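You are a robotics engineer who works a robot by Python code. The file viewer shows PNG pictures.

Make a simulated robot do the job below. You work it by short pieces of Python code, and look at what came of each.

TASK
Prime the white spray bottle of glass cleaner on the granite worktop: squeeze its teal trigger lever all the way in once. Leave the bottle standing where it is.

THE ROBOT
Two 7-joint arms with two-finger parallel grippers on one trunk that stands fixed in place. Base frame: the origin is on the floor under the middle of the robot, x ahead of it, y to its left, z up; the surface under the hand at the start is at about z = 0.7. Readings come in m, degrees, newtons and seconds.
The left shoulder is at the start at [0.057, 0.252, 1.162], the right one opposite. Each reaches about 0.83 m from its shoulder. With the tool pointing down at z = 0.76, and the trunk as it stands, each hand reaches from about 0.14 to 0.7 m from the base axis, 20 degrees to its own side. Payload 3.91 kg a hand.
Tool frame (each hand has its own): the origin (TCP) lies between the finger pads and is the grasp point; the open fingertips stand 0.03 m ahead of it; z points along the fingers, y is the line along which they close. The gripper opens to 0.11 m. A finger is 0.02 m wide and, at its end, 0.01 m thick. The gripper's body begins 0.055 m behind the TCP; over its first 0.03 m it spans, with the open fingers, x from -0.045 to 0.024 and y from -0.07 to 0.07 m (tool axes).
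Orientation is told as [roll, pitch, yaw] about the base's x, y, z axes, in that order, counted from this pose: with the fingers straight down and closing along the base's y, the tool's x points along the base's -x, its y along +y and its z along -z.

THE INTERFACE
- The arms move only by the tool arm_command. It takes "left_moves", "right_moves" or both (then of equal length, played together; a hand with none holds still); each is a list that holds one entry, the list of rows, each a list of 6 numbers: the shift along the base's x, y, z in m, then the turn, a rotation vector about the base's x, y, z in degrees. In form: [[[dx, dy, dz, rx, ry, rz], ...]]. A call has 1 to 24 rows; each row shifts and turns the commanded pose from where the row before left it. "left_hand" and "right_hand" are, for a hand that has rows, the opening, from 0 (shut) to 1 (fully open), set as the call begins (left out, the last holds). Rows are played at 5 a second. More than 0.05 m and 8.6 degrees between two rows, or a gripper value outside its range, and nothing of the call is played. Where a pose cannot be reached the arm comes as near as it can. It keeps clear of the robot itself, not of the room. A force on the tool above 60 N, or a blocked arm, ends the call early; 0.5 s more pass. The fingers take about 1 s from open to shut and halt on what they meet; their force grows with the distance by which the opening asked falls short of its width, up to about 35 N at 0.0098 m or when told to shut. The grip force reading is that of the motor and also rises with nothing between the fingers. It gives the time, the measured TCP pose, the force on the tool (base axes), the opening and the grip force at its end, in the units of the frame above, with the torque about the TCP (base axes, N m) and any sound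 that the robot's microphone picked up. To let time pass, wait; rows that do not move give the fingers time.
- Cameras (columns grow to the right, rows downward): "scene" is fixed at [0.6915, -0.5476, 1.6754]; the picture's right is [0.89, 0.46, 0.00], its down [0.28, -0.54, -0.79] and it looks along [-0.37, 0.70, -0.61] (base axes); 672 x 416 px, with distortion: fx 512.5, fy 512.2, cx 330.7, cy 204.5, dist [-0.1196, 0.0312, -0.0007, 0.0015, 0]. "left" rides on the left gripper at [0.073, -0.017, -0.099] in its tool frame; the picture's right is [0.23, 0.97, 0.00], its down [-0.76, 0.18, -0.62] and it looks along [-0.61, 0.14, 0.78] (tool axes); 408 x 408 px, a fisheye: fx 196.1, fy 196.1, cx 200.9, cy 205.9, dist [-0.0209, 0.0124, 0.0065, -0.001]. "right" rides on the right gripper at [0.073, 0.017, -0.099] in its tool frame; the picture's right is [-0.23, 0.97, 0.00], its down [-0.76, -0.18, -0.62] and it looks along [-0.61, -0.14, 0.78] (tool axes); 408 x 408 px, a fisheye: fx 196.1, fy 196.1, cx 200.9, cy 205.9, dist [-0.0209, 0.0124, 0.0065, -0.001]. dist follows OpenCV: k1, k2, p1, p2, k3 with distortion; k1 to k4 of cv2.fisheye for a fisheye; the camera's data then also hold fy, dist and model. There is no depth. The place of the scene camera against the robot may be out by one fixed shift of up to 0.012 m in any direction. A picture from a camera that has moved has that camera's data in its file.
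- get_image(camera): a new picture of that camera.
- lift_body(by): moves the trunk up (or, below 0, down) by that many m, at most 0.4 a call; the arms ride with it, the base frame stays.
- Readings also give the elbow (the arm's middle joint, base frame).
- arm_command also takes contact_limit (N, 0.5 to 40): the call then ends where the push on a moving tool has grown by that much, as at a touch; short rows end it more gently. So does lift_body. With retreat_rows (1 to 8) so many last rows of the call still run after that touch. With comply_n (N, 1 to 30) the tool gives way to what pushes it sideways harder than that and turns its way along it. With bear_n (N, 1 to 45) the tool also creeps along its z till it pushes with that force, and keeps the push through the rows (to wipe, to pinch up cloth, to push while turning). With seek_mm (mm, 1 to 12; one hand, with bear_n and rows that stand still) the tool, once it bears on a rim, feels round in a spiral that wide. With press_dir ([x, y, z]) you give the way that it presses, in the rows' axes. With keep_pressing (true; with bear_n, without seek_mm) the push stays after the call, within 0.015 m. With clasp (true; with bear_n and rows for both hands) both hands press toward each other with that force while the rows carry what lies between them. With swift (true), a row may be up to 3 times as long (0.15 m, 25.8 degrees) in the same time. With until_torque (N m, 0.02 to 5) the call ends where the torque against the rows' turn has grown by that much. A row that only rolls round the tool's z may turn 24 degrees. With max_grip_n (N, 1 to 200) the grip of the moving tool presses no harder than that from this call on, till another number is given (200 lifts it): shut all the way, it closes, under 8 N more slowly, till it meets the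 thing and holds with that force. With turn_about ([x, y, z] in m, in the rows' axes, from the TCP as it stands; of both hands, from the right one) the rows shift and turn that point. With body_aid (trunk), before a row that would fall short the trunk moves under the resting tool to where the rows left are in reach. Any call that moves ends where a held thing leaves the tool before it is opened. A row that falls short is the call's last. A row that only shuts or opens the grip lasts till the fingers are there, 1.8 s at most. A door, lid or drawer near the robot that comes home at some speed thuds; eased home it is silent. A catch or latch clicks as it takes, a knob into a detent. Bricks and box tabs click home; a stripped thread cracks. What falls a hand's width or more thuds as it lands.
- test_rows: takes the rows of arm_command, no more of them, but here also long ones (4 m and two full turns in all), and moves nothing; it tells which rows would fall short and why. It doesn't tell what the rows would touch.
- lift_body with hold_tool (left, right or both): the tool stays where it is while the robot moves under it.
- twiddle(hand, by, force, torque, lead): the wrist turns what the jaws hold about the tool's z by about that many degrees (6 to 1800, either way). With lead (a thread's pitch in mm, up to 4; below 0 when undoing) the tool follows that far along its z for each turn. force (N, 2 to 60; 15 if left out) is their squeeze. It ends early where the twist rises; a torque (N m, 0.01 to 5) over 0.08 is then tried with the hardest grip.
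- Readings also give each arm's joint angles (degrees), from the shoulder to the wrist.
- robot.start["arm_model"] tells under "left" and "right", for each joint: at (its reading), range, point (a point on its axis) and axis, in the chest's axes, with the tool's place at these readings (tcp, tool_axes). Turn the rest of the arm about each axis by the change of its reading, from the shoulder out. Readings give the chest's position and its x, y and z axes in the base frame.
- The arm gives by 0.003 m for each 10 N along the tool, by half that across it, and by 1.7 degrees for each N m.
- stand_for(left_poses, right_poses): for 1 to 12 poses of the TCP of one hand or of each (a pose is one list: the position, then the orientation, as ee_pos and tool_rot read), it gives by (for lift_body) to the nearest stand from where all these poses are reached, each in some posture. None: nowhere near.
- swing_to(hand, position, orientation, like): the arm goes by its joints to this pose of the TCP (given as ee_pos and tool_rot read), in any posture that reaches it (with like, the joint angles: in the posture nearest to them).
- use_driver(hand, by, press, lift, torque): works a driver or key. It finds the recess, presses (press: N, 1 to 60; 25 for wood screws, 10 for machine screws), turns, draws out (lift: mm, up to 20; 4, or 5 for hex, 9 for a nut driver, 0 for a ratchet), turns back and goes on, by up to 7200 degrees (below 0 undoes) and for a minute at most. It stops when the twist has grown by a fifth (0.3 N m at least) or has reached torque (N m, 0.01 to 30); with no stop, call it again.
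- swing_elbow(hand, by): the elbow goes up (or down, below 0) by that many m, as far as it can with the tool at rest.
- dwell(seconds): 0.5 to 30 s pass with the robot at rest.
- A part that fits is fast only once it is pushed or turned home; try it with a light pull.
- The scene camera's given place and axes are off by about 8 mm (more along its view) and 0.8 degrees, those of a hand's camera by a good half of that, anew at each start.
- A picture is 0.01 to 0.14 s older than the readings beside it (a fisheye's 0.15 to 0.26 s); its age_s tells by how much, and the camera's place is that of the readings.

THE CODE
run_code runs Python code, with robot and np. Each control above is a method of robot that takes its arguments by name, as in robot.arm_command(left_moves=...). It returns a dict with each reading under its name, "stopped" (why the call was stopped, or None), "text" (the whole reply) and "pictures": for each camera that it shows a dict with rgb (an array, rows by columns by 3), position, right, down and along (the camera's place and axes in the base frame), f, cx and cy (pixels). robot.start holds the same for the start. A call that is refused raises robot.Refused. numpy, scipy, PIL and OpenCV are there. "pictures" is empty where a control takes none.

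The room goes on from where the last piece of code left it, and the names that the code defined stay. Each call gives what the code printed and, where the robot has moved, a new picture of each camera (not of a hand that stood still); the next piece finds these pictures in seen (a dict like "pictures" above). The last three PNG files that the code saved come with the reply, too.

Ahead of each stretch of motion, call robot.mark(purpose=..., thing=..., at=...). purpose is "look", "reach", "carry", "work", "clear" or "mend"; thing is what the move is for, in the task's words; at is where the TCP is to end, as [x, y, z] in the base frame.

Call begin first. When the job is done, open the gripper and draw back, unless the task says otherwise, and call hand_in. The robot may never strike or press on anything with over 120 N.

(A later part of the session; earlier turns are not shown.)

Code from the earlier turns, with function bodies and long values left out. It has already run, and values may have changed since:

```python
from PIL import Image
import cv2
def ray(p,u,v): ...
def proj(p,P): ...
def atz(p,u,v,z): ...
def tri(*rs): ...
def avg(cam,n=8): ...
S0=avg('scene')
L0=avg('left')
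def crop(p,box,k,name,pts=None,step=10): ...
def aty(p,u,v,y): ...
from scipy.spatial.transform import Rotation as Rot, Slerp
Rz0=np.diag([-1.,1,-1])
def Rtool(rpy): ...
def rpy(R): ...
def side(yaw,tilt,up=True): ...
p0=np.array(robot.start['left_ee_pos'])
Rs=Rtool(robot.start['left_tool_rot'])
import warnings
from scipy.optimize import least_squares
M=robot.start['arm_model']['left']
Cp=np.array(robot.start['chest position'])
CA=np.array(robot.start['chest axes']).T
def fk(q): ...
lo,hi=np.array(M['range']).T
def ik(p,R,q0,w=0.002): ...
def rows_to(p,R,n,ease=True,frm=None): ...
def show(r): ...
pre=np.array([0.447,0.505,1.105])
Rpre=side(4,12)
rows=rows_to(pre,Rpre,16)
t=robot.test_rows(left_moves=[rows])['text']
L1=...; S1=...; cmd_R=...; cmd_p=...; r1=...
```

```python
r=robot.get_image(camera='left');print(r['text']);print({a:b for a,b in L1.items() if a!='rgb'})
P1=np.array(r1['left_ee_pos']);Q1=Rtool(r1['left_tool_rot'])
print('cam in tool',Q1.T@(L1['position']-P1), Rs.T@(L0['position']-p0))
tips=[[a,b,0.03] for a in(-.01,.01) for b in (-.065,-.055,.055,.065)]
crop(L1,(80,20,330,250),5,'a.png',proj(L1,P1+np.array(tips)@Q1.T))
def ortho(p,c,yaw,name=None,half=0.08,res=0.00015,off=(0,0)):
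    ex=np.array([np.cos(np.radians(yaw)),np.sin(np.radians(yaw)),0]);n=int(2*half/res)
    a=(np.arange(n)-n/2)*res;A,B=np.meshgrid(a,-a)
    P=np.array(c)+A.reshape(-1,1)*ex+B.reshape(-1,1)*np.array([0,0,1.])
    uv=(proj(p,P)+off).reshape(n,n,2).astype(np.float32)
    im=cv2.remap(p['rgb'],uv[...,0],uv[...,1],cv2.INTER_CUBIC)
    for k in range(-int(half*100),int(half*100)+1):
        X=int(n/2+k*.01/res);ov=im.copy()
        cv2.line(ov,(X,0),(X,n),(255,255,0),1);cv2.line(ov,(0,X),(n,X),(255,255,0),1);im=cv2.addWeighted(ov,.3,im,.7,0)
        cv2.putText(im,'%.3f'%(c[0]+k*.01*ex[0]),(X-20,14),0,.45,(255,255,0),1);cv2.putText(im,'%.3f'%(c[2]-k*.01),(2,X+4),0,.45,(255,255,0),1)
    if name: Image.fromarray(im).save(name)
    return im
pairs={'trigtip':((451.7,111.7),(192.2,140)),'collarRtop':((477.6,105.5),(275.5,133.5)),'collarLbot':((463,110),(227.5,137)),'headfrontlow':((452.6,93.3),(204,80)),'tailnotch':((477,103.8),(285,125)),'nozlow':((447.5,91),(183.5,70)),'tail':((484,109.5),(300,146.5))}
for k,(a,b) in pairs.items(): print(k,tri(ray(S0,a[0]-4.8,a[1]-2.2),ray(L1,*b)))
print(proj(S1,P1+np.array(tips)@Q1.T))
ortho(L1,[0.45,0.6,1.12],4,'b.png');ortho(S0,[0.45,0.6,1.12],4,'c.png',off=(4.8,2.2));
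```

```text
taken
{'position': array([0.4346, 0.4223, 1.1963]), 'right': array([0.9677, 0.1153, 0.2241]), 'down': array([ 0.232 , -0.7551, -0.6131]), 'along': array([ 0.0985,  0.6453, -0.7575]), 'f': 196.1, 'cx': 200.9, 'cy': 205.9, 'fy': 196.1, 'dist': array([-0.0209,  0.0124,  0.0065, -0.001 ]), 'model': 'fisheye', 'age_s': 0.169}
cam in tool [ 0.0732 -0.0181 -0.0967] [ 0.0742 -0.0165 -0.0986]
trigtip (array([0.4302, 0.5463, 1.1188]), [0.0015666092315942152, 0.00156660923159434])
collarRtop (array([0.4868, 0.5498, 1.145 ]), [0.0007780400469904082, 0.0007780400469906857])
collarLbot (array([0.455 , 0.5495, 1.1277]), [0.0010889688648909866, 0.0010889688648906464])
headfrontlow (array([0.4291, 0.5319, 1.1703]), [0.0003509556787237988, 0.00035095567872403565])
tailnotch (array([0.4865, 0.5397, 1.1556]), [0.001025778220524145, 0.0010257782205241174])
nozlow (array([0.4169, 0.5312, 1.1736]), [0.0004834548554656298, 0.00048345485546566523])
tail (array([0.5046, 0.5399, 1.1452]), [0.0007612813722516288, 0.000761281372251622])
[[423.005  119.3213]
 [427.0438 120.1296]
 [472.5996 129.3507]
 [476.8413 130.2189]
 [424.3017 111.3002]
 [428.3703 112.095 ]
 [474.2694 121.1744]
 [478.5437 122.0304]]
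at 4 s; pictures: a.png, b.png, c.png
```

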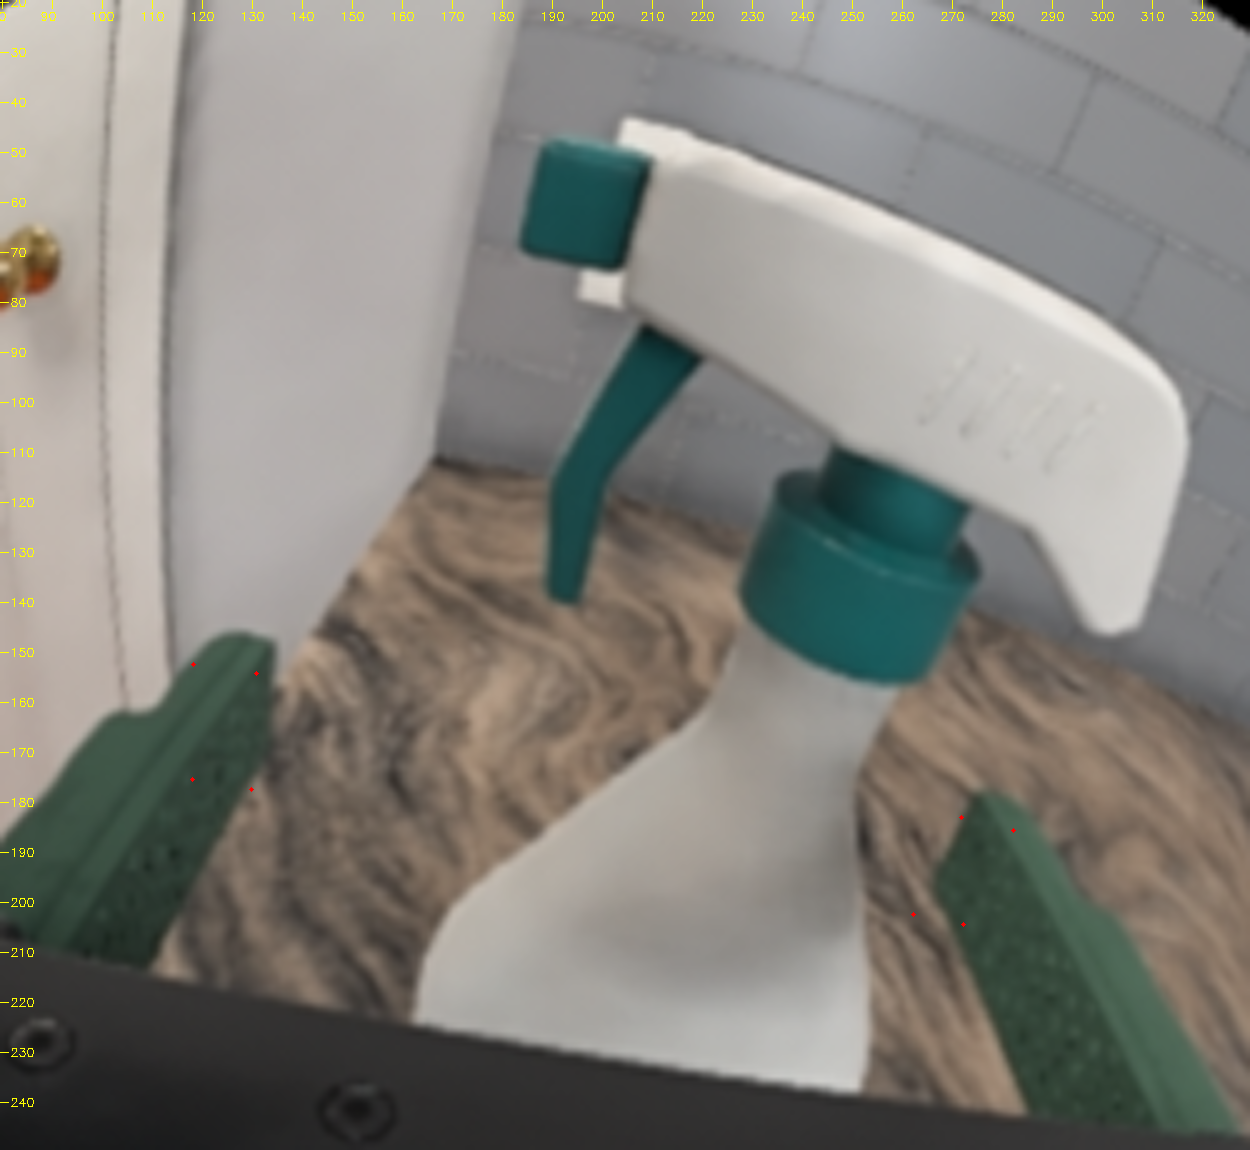

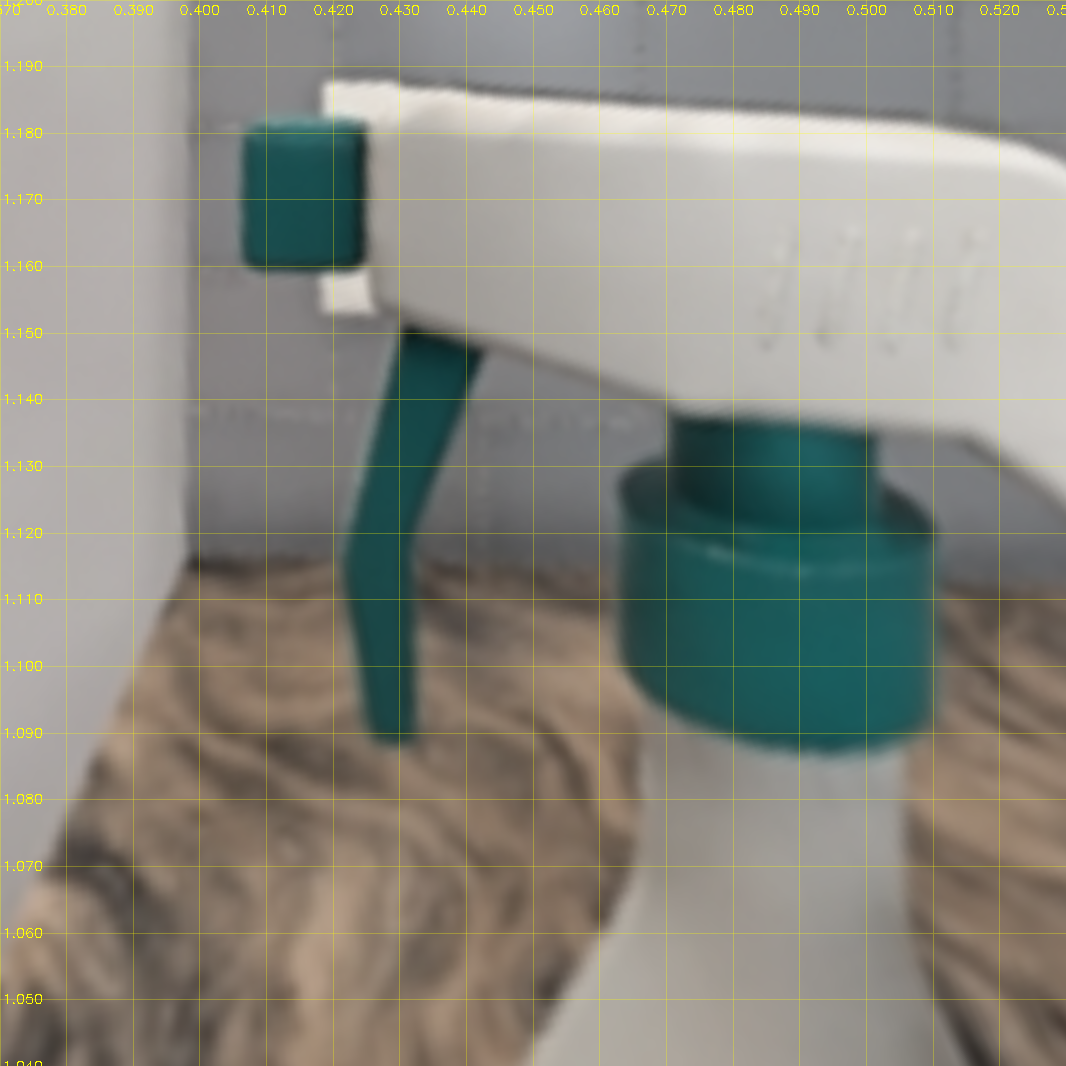

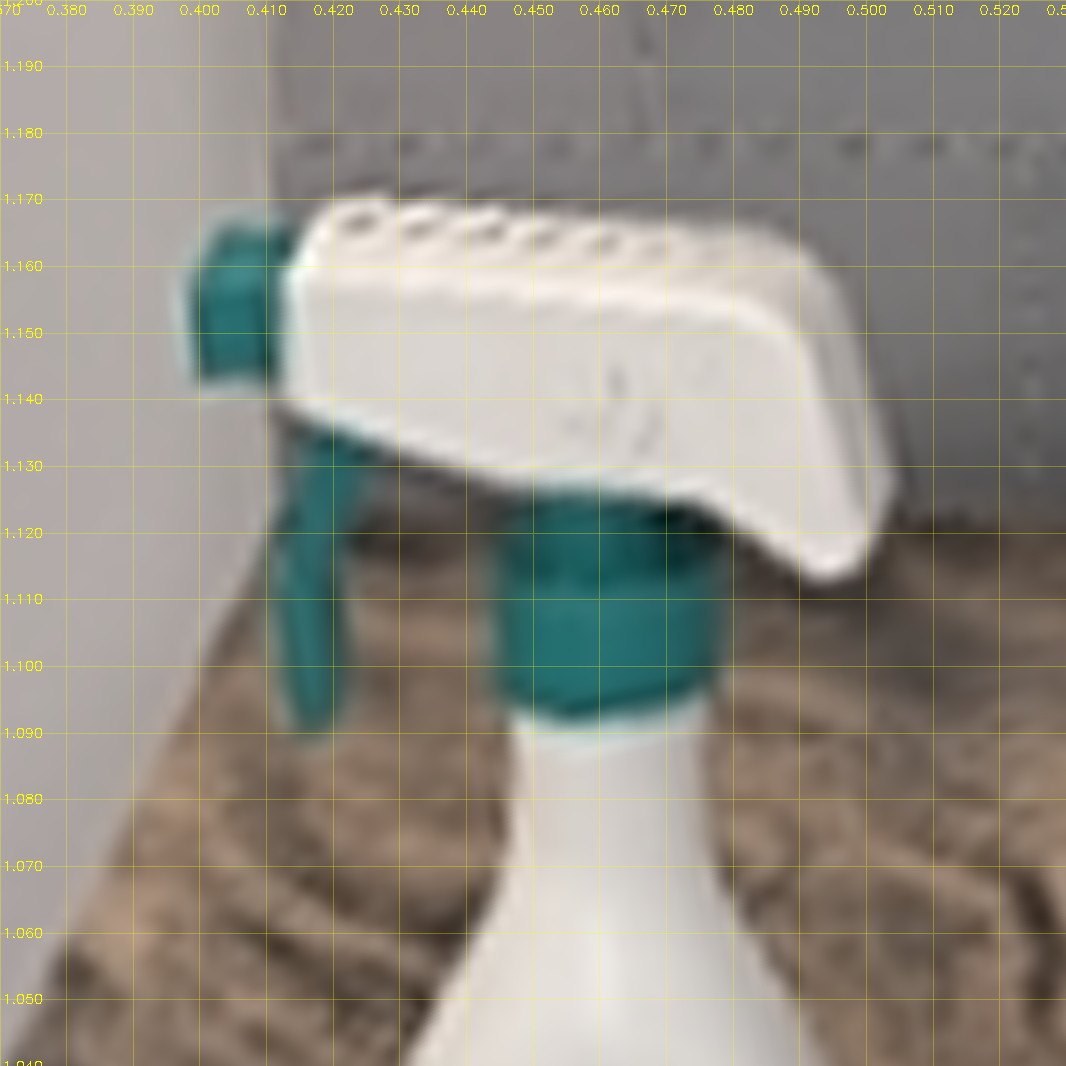

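```python
def camR(p): return np.stack([p['right'],p['down'],p['along']],1)
Ct=Rs.T@(L0['position']-p0); CR=Rs.T@camR(L0)
def toolpose(L):
    Q=Rot.from_matrix(camR(L)@CR.T).as_matrix(); return L['position']-Q@Ct,Q
P1,Q1=toolpose(L1);print(P1,rpy(Q1),Q1)
crop(L1,(175,35,325,165),8,'a.png')
crop(L0,(350,170,408,300),9,'b.png')
crop(S0,(440,20,520,120),11,'c.png')
d=np.abs(S1['rgb'][80:118,455:492].astype(int)-S0['rgb'][80:118,455:492]);print(d.mean(),d.max())
```

```text
[0.4457 0.504  1.103 ] [  0.5323  77.8434 -85.5558] [[-0.0163  0.9977 -0.0665]
 [ 0.21    0.0684  0.9753]
 [ 0.9776  0.002  -0.2106]]
10.327880512091038 51
at 4 s; pictures: a.png, b.png, c.png
```

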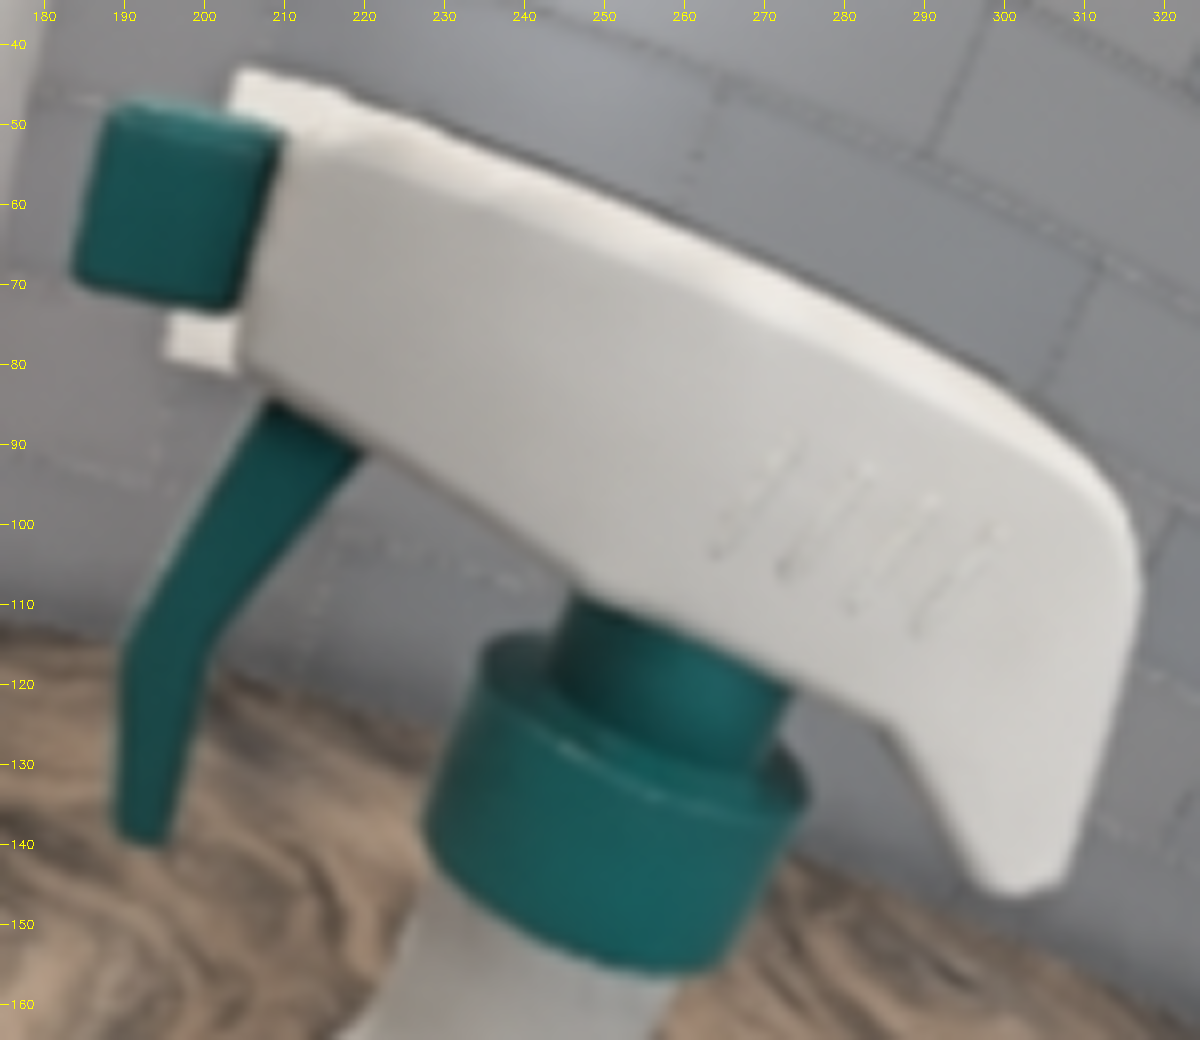

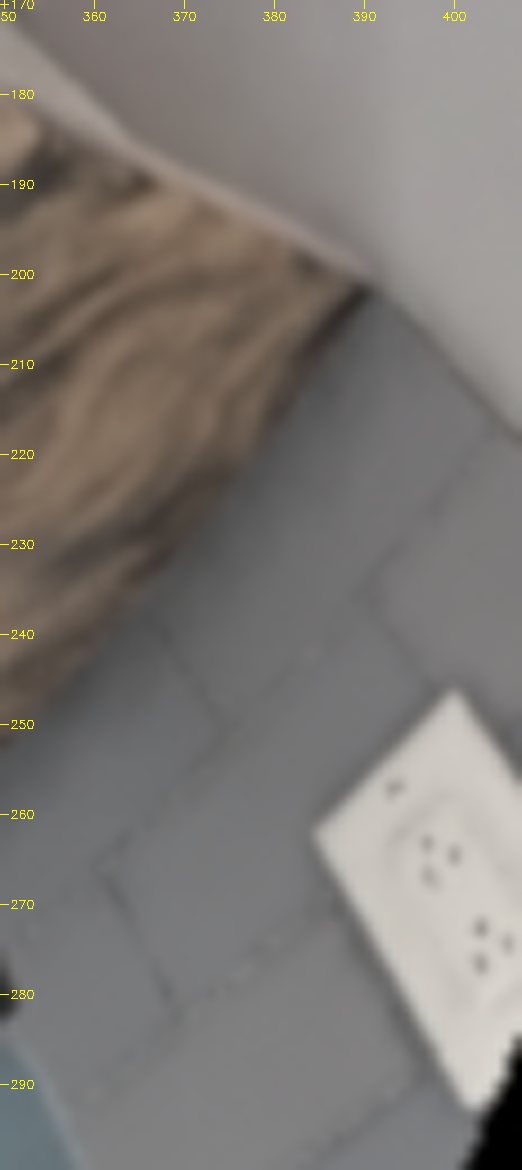

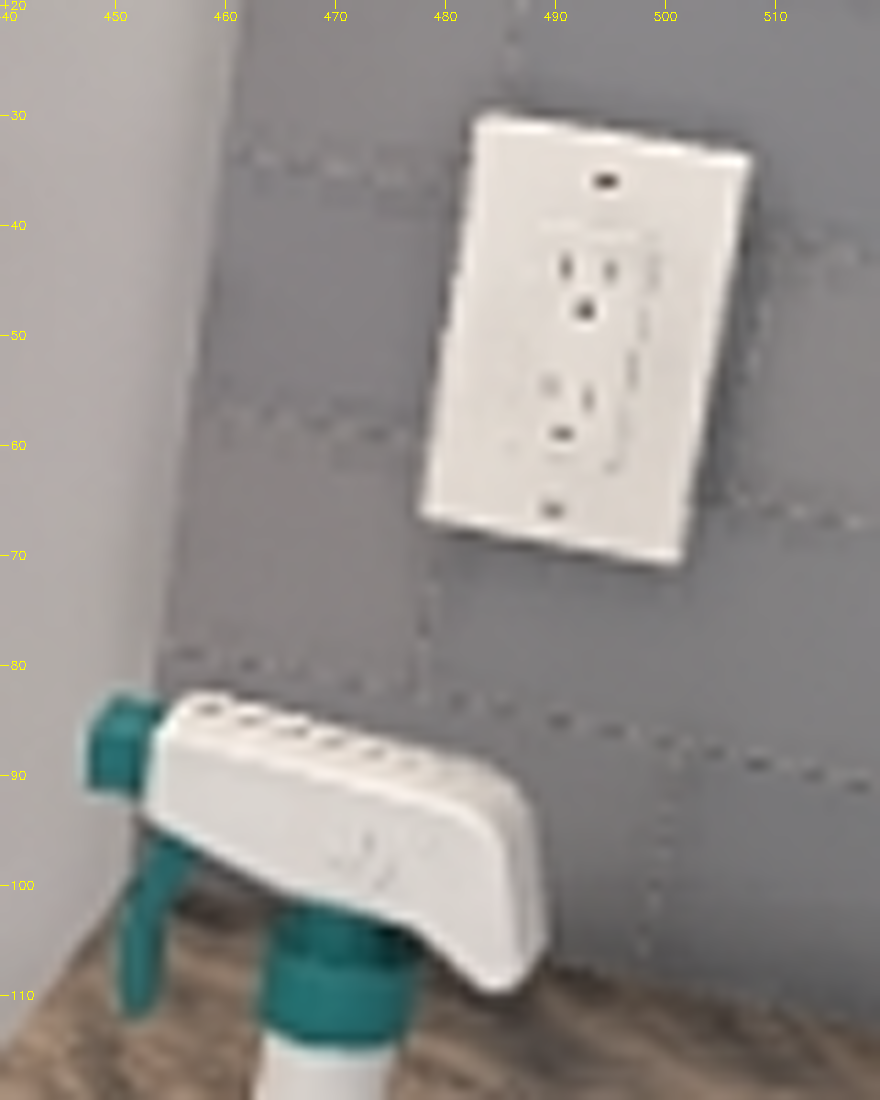

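```python
P1=np.array([0.4465,0.504,1.104])
def adj(p,x):
    q=dict(p);C=camR(p);C2=C@Rot.from_rotvec(x[3:6]).as_matrix()
    q['position']=p['position']+C@x[:3];q['right'],q['down'],q['along']=C2.T;return q
obs={'corner':{'S':(451.7,100.5),'L0':(390.8,201),'L1':(166.3,111.3)},
'outBL':{'S':(477.7,66.6),'L0':(400,246),'L1':(195,79.3)},
'outBR':{'S':(501.3,70.8),'L0':(384.3,262)},
'outTL':{'S':(482.8,30),'L1':(204.3,42.8)},
'outTR':{'S':(508,33.8),'L0':(402,293.5)},
'trigtip':{'S':(451.7,112),'L1':(192.2,140.2)},
'headfrontlow':{'S':(452.6,93.5),'L1':(204,81.5)},
'tailnotch':{'S':(477.2,103.9),'L1':(285,125.8)},
'kink':{'S':(465,100.5),'L1':(246.5,108.3)},
'nozlow':{'S':(447.5,91.2),'L1':(183.3,70)},
'tail':{'S':(484.3,109.7),'L1':(301.5,146.7)}}
names=list(obs)
known=[('S',p0+Rs@[0,-.065,.03],(350.3,138.3)),('S',p0+Rs@[0,.055,.03],(373.5,115.2)),('S',P1+Q1@[.009,.06,.03],(482.2,123.2)),
('L1',P1+Q1@[0,.055,.03],(270.7,186.8)),('L1',P1+Q1@[0,-.055,.03],(134,159.2))]
# collar: silhouettes and rim points
sil=[('S',(463.3,108)),('S',(477.2,108.5)),('L1',(231,126)),('L1',(270.3,144))]
bot=[('S',(470,114.5)),('S',(466,113.6)),('S',(474,114.5)),('L1',(230,143)),('L1',(240,151)),('L1',(250,155.5)),('L1',(260,156.3))]
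top=[('L1',(246,128)),('L1',(256,133.8)),('L1',(268,136.8)),('L1',(238,113.8)),('L1',(274,130.5))]
def cams(x): return {'S':adj(S0,x[:6]),'L0':adj(L0,x[6:12]),'L1':adj(L1,x[6:12])}
def res(x):
    c=cams(x);o=[x[:3]/[.008,.008,.012],x[3:6]/.01,x[6:9]/.004,x[9:12]/.007]
    for i,n in enumerate(names):
        for k,uv in obs[n].items(): o.append((proj(c[k],x[17+3*i:20+3*i])[0]-uv)/(.4 if k=='S' else .8))
    for k,P,uv in known: o.append((proj(c[k],P)[0]-uv)/(.5 if k=='S' else 1.2))
    cx,cy,rad,zb,zt=x[12:17]
    for k,uv in sil:
        O,d=ray(c[k],*uv);e=d[:2]/np.linalg.norm(d[:2]);o.append([(abs(e[0]*(cy-O[1])-e[1]*(cx-O[0]))-rad)/.0006])
    for L,z in((bot,zb),(top,zt)):
        for k,uv in L:
            P=atz(c[k],*uv,z);o.append([(np.hypot(P[0]-cx,P[1]-cy)-rad)/(.002 if k=='S' else .001)])
    return np.concatenate(o)
c0={'S':S0,'L0':L0,'L1':L1}
x0=np.r_[np.zeros(12),.47,.55,.016,1.128,1.145,np.concatenate([tri(*[ray(c0[k],*(np.array(uv)-((4.8,2.2) if k=='S' else 0))) for k,uv in obs[n].items()])[0] for n in names])]
s=least_squares(res,x0,x_scale=.01);x=s.x;sd=np.sqrt(np.diag(np.linalg.inv(s.jac.T@s.jac)))
print(s.cost,x[:12]);print('collar',x[12:17],sd[12:17])
for i,n in enumerate(names): print(n,x[17+3*i:20+3*i],sd[17+3*i:20+3*i])
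c=cams(x);xc=x.copy()
ortho(c['L1'],[.46,round(x[13],3),1.13],4,'a.png',half=.06,res=.00012);ortho(c['S'],[.46,round(x[13],3),1.13],4,'b.png',half=.06,res=.00012);
```

```text
5.797858144233353 [-0.0015 -0.0029  0.0084  0.0027 -0.0085  0.0053 -0.0037  0.0038  0.0011
 -0.0022  0.0032 -0.0014]
collar [0.4693 0.5508 0.0158 1.1225 1.14  ] [0.0007 0.0022 0.0003 0.0014 0.0013]
corner [0.307  1.0342 0.9051] [0.0028 0.0132 0.0061]
outBL [0.3775 1.0262 1.0423] [0.0022 0.0097 0.0036]
outBR [0.4526 1.0252 1.044 ] [0.0022 0.0092 0.0036]
outTL [0.3768 1.0208 1.1625] [0.0027 0.0115 0.0036]
outTR [0.4524 1.0231 1.1635] [0.0022 0.0081 0.0027]
trigtip [0.4286 0.5469 1.1138] [0.0009 0.0056 0.0033]
headfrontlow [0.4266 0.5405 1.1624] [0.0009 0.0047 0.0018]
tailnotch [0.4855 0.5402 1.1509] [0.001  0.0025 0.0014]
kink [0.4567 0.5402 1.1528] [0.0008 0.0032 0.0015]
nozlow [0.4134 0.5387 1.167 ] [0.0012 0.0051 0.0018]
tail [0.504  0.5383 1.1418] [0.0011 0.0022 0.0014]
at 4 s; pictures: a.png, b.png
```

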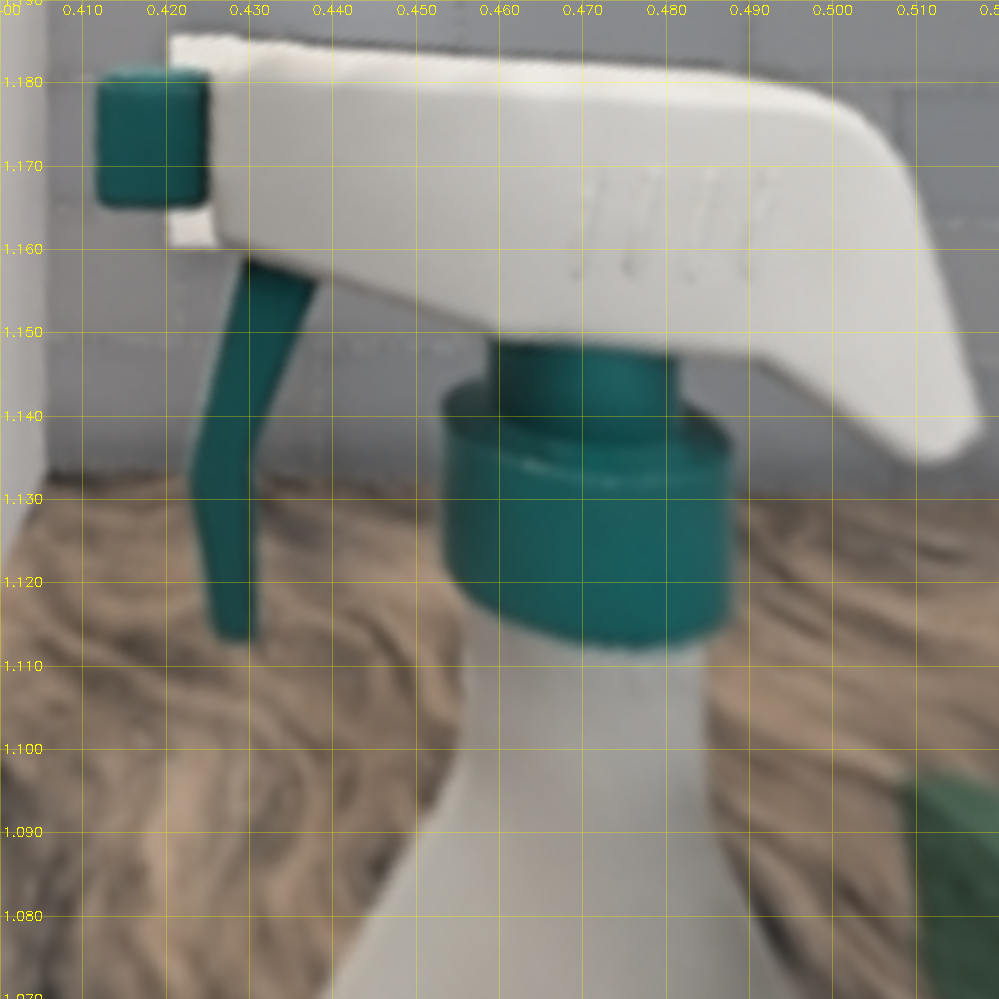

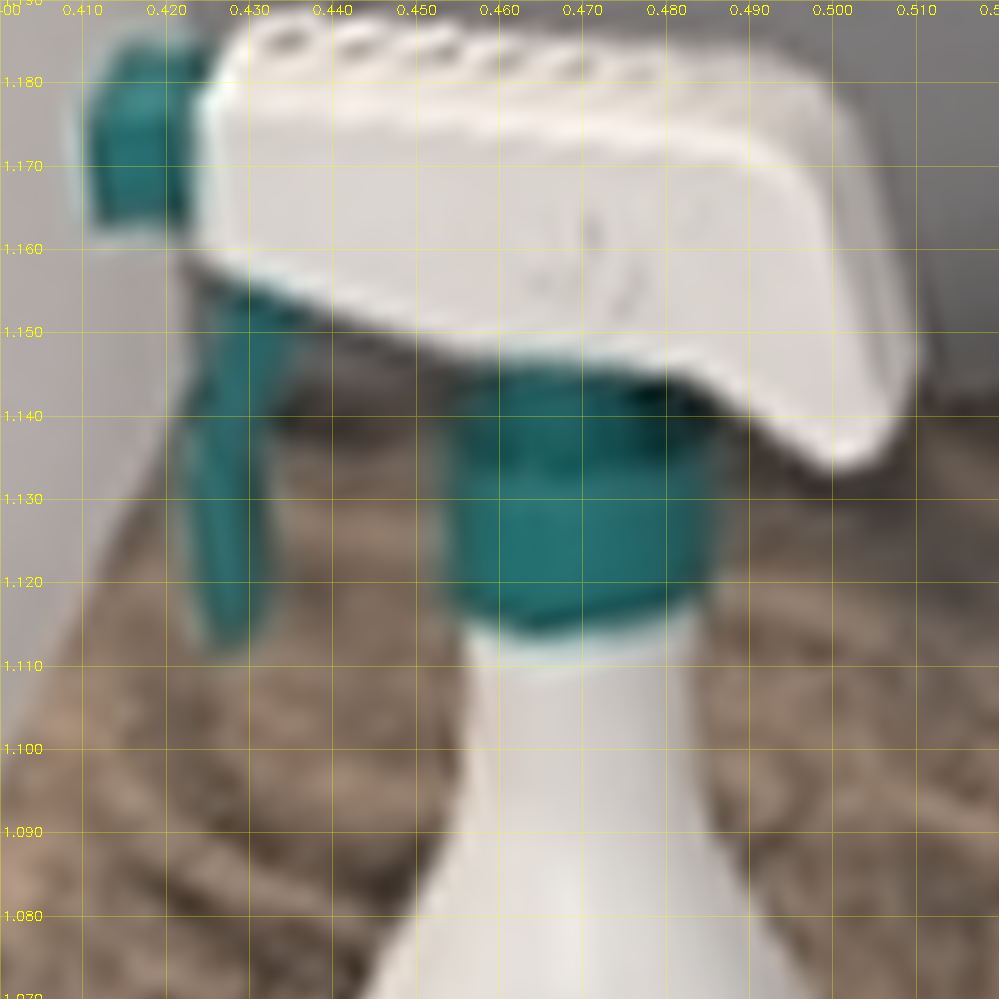

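```python
for a,b,z in (((268,690),(578,762),1.0),((232,920),(535,1000),.92)):
    A=atz(c['S'],409.5+a[0]/8,64.5+a[1]/8,z);B=atz(c['S'],409.5+b[0]/8,64.5+b[1]/8,z);print(A,B,np.degrees(np.arctan2(*(B-A)[1::-1])))
g=np.array([0.4545,0.546,1.120]);Rg=side(0,0)
rows=np.array(rows_to(g,Rg,7))
rows[:,0]=(g[0]-cmd_p[0])*np.array([.2,.35,.3,.15,0,0,0])
t=robot.test_rows(left_moves=[rows.tolist()])['text'];print(t)
if 'every row is in reach' in t:
    robot.mark(purpose='reach',thing='teal trigger lever of the white spray bottle',at=g.tolist())
    r=robot.arm_command(left_moves=[rows.tolist()],left_hand=0.8,contact_limit=4);print(r['text'])
    cmd_p,cmd_R=g,Rg
    S2=avg('scene');L2=avg('left');r2=r
    crop(L2,(110,20,370,260),4,'a.png')
    crop(S2,(410,50,550,200),7,'b.png')
    ortho(adj(L2,xc[6:12]),[.46,.551,1.13],0,'c.png',half=.06,res=.00012)
```

```text
[0.4188 0.5531 1.    ] [0.5166 0.557  1.    ] 2.253035417697493
[0.4205 0.5417 0.92  ] [0.5199 0.5434 0.92  ] 0.9697753647489
every row is in reach
time_s: 6.0
left_ee_pos: [0.4542, 0.5464, 1.1202]
left_tool_rot: [138.6, 89.9, 48.4]
left_contact_force: [-0.2, 0.2, -0.9]
left_wrist_torque: [0.01, 0.0, 0.04]
left_gripper_width: 0.0881
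left_gripper_force: 0.0
left_joint angles: [-18.2, 141.8, 11.5, 111.1, 55.7, -111.6, -37.1]
left_elbow: [0.2555, 0.4514, 1.3384]
right_ee_pos: [0.4199, -0.3444, 1.2441]
right_tool_rot: [0.0, 0.0, 0.0]
right_contact_force: [0.7, 0.5, -0.6]
right_wrist_torque: [0.0, -0.03, 0.02]
right_gripper_width: 0.1099
right_gripper_force: 0.1
right_joint angles: [7.9, 133.0, 36.7, 98.8, 132.8, -95.2, 31.2]
right_elbow: [0.1483, -0.482, 1.3851]
left joints allow a turn about the tool's z of: [130.0, -210.0]
trunk travel left (down, up): [-0.423, 0.091]
chest position: [0.0389, -0.0013, 1.1696]
chest axes: [[0.9116, 0.0, -0.4111], [0.0, 1.0, 0.0], [0.4111, 0.0, 0.9116]]
at 6 s; pictures: scene, left, a.png, b.png, c.png
```

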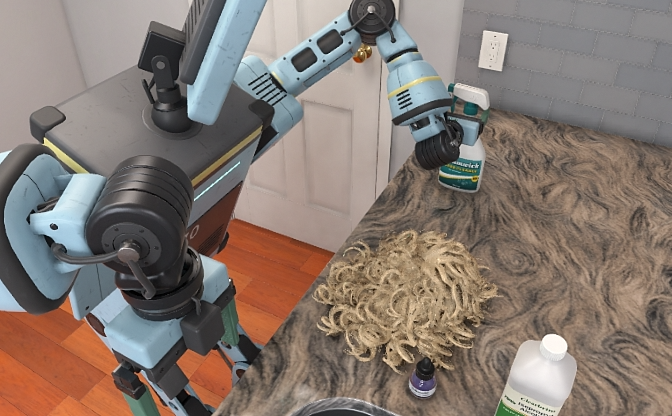

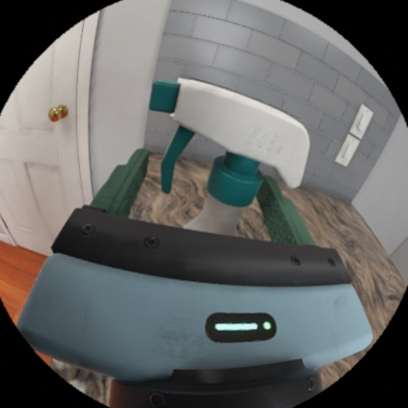

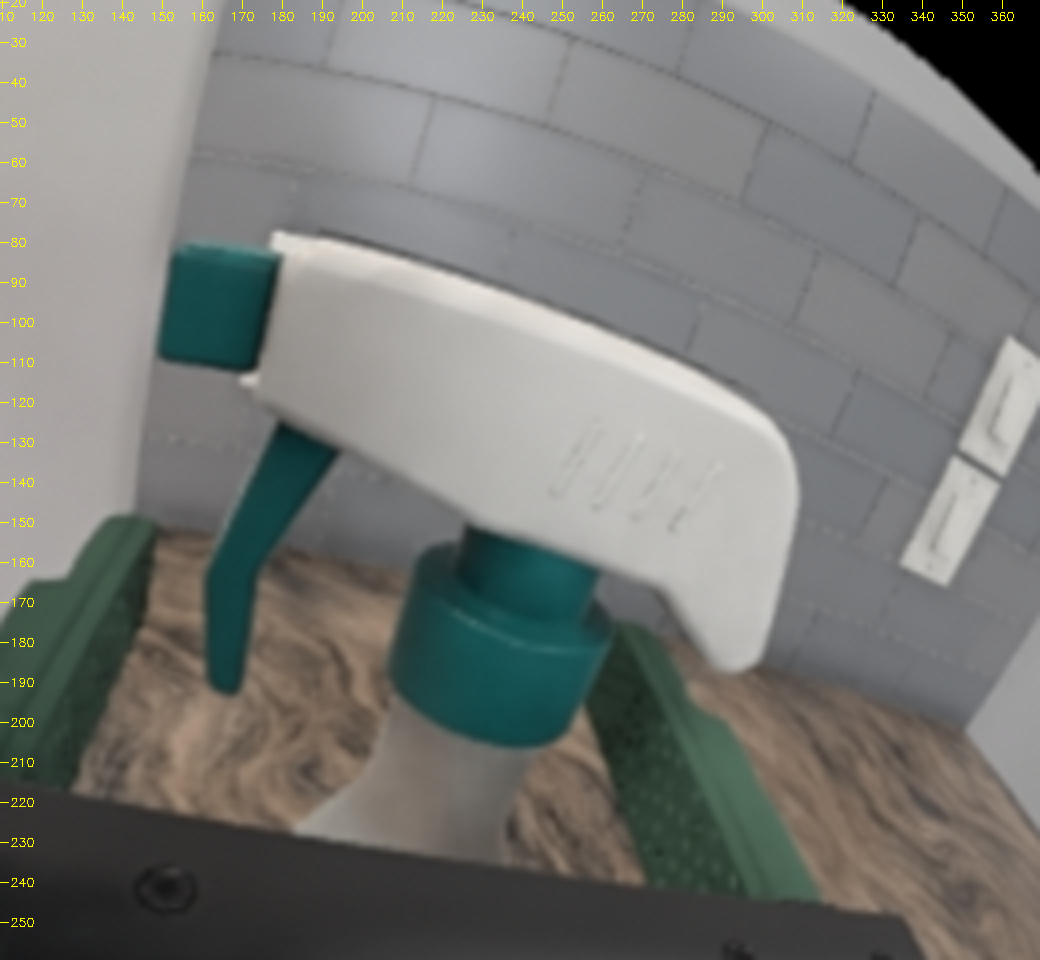

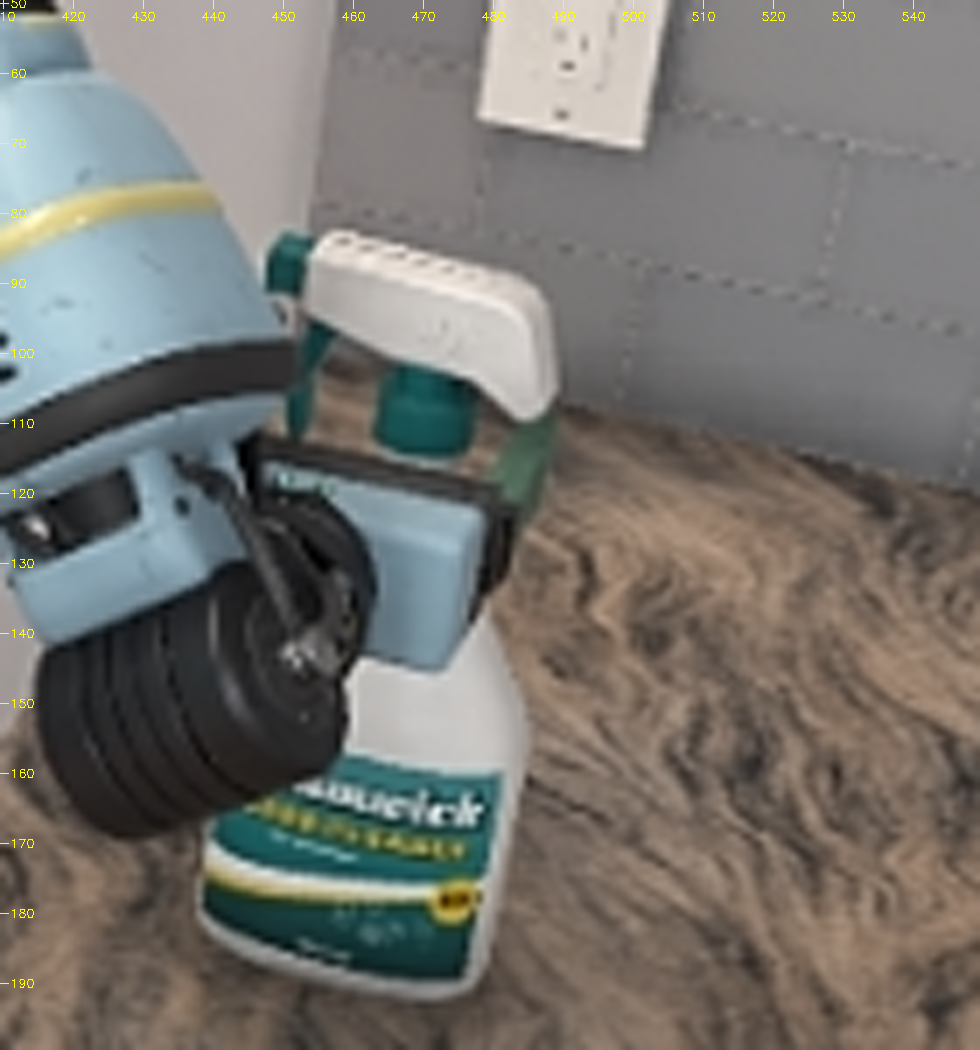

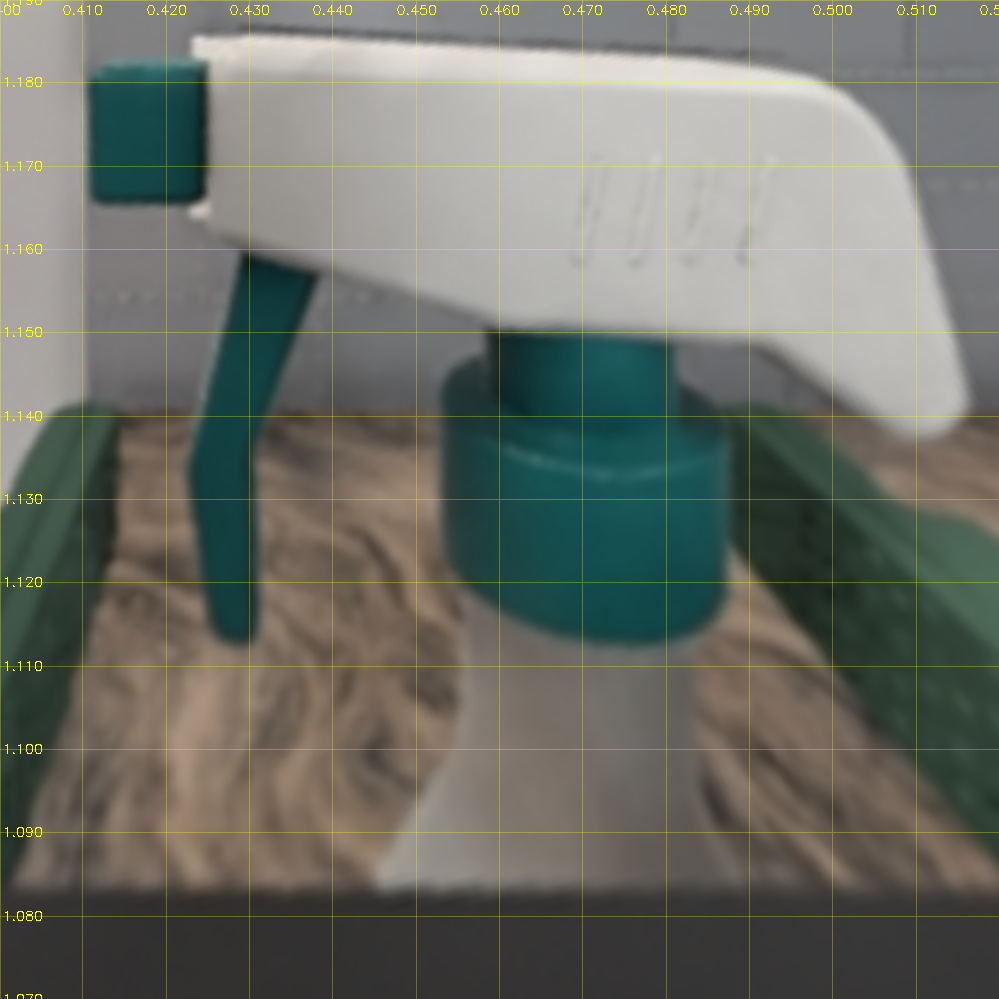

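```python
robot.mark(purpose='work',thing='teal trigger lever of the white spray bottle',at=[0.462,0.546,1.120])
log=[]
def sq(w,dx,n=1):
    global cmd_p
    r=robot.arm_command(left_moves=[[[dx/n,0,0,0,0,0]]*n],left_hand=w/0.11)
    cmd_p=cmd_p+[dx,0,0]
    print(w,r['time_s'],r['stopped'],r['left_ee_pos'],r['left_contact_force'],r['left_wrist_torque'],r['left_gripper_width'],r['left_gripper_force'],[l for l in r['text'].split('\n') if 'sound' in l.lower() or 'heard' in l.lower()])
    log.append(r);return r
r=sq(0.062,0,2)
r=sq(0.055,0.0025)
L3=avg('left',4)
ortho(adj(L3,xc[6:12]),[.46,.551,1.13],0,'c.png',half=.06,res=.00012);
```

```text
0.062 6.8 None [0.4546, 0.5463, 1.1202] [1.3, 1.3, 0.8] [0.01, 0.02, -0.05] 0.0627 2.5 []
0.055 7.9 None [0.458, 0.5471, 1.1203] [0.9, 0.5, -2.6] [-0.06, 0.01, 0.01] 0.0571 8.1 []
at 8 s; pictures: scene, left, c.png
```

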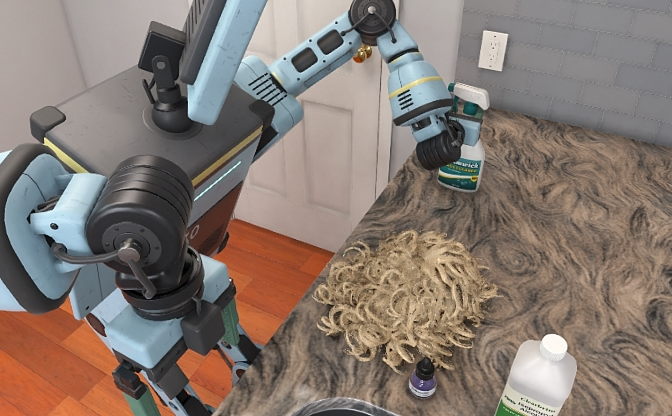

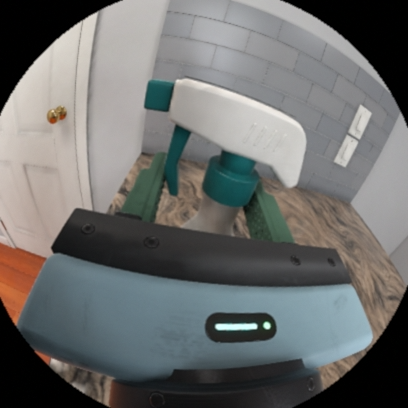

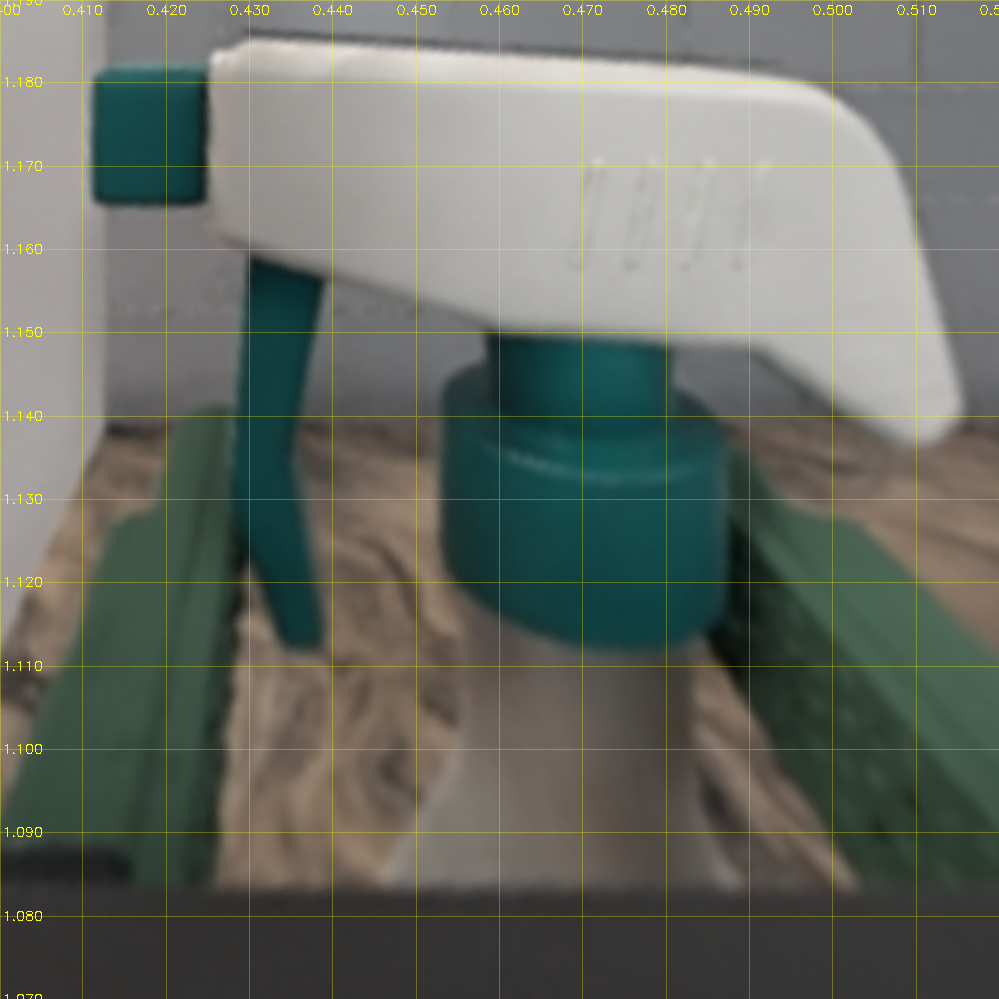

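```python
r=sq(0.045,0.0035)
L4=avg('left',4)
ortho(adj(L4,xc[6:12]),[.46,.551,1.13],0,'c.png',half=.06,res=.00012);
```

```text
0.045 8.8 None [0.4606, 0.5485, 1.1203] [-0.4, -0.4, -3.5] [-0.03, 0.03, -0.04] 0.0506 17.5 ['heard: click']
at 9 s; pictures: scene, left, c.png
```

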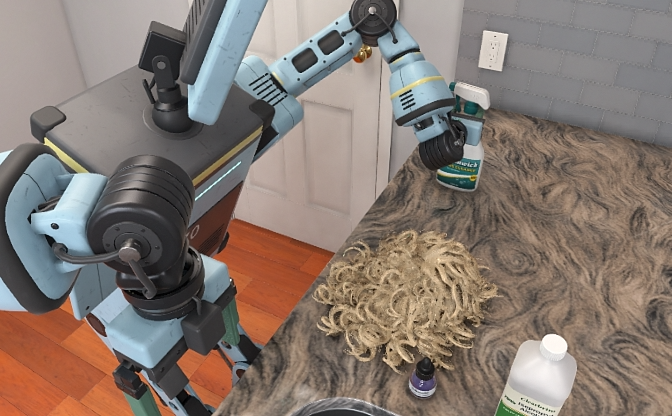

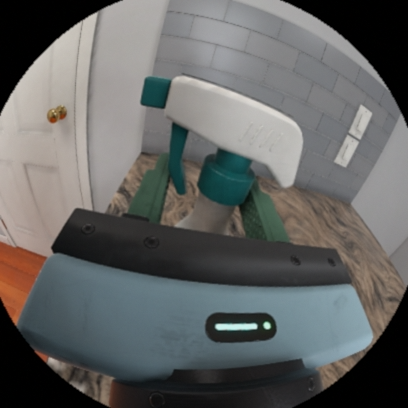

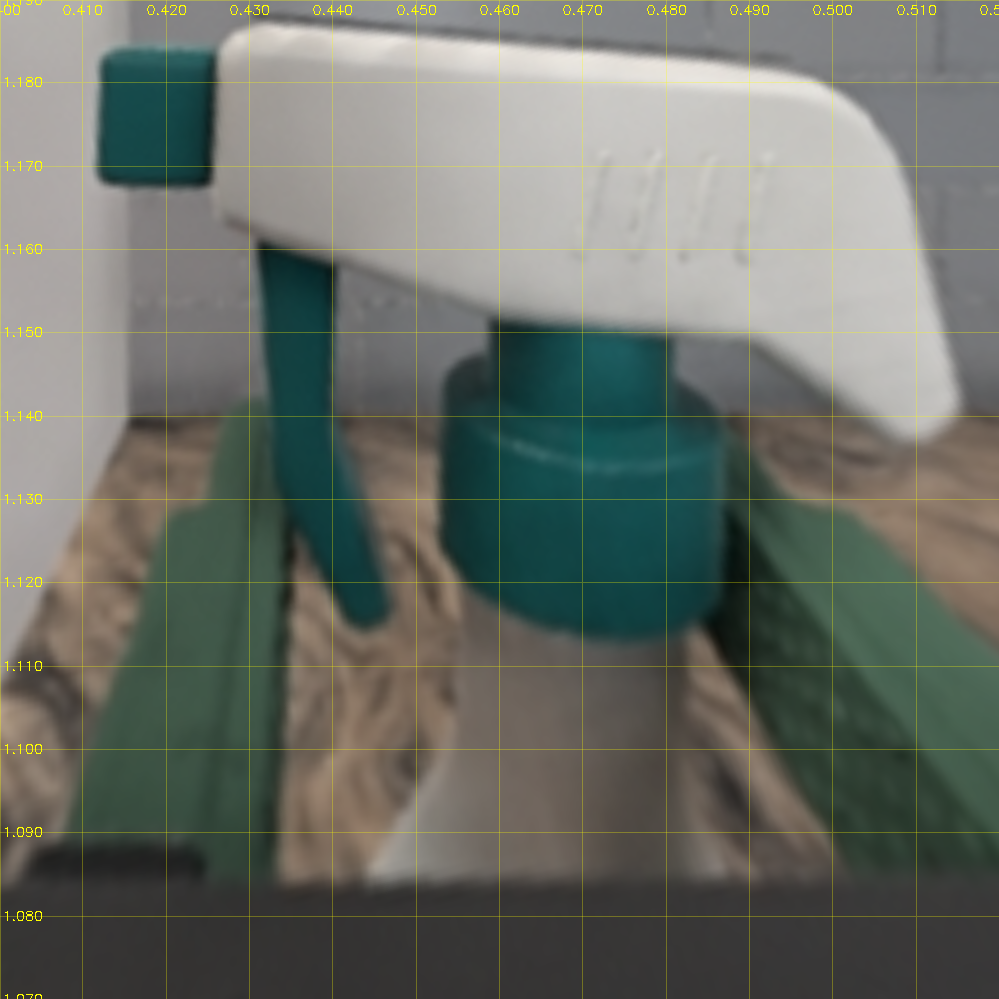

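```python
r=robot.arm_command(left_moves=[[[0.0005,0,-0.0005,0,0,0]]],left_hand=0.041/0.11);cmd_p=cmd_p+[0.0005,0,-0.0005];print(r['text'])
L5=avg('left',4);S5=avg('scene',4)
ortho(adj(L5,xc[6:12]),[.46,.551,1.13],0,'c.png',half=.06,res=.00012);crop(S5,(410,50,550,200),7,'b.png')
```

```text
time_s: 9.4
left_ee_pos: [0.4619, 0.5474, 1.1209]
left_tool_rot: [30.9, 89.6, -58.9]
left_contact_force: [-0.7, 0.0, -0.1]
left_wrist_torque: [-0.06, -0.01, 0.01]
left_gripper_width: 0.0502
left_gripper_force: 32.6
left_joint angles: [-18.9, 142.2, 12.1, 109.2, 56.2, -111.0, -38.0]
left_elbow: [0.2607, 0.4529, 1.3362]
right_ee_pos: [0.4192, -0.3443, 1.2453]
right_tool_rot: [0.0, 0.0, 0.0]
right_contact_force: [-0.2, -0.2, 0.5]
right_wrist_torque: [0.04, 0.02, -0.04]
right_gripper_width: 0.1099
right_gripper_force: 0.0
right_joint angles: [7.9, 133.0, 36.7, 98.8, 132.8, -95.2, 31.2]
right_elbow: [0.1483, -0.482, 1.3851]
left joints allow a turn about the tool's z of: [130.0, -210.0]
trunk travel left (down, up): [-0.423, 0.091]
chest position: [0.0395, 0.0004, 1.1702]
chest axes: [[0.9115, -0.0001, -0.4114], [0.0, 1.0, -0.0004], [0.4114, 0.0003, 0.9115]]
at 9 s; pictures: scene, left, c.png, b.png
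```

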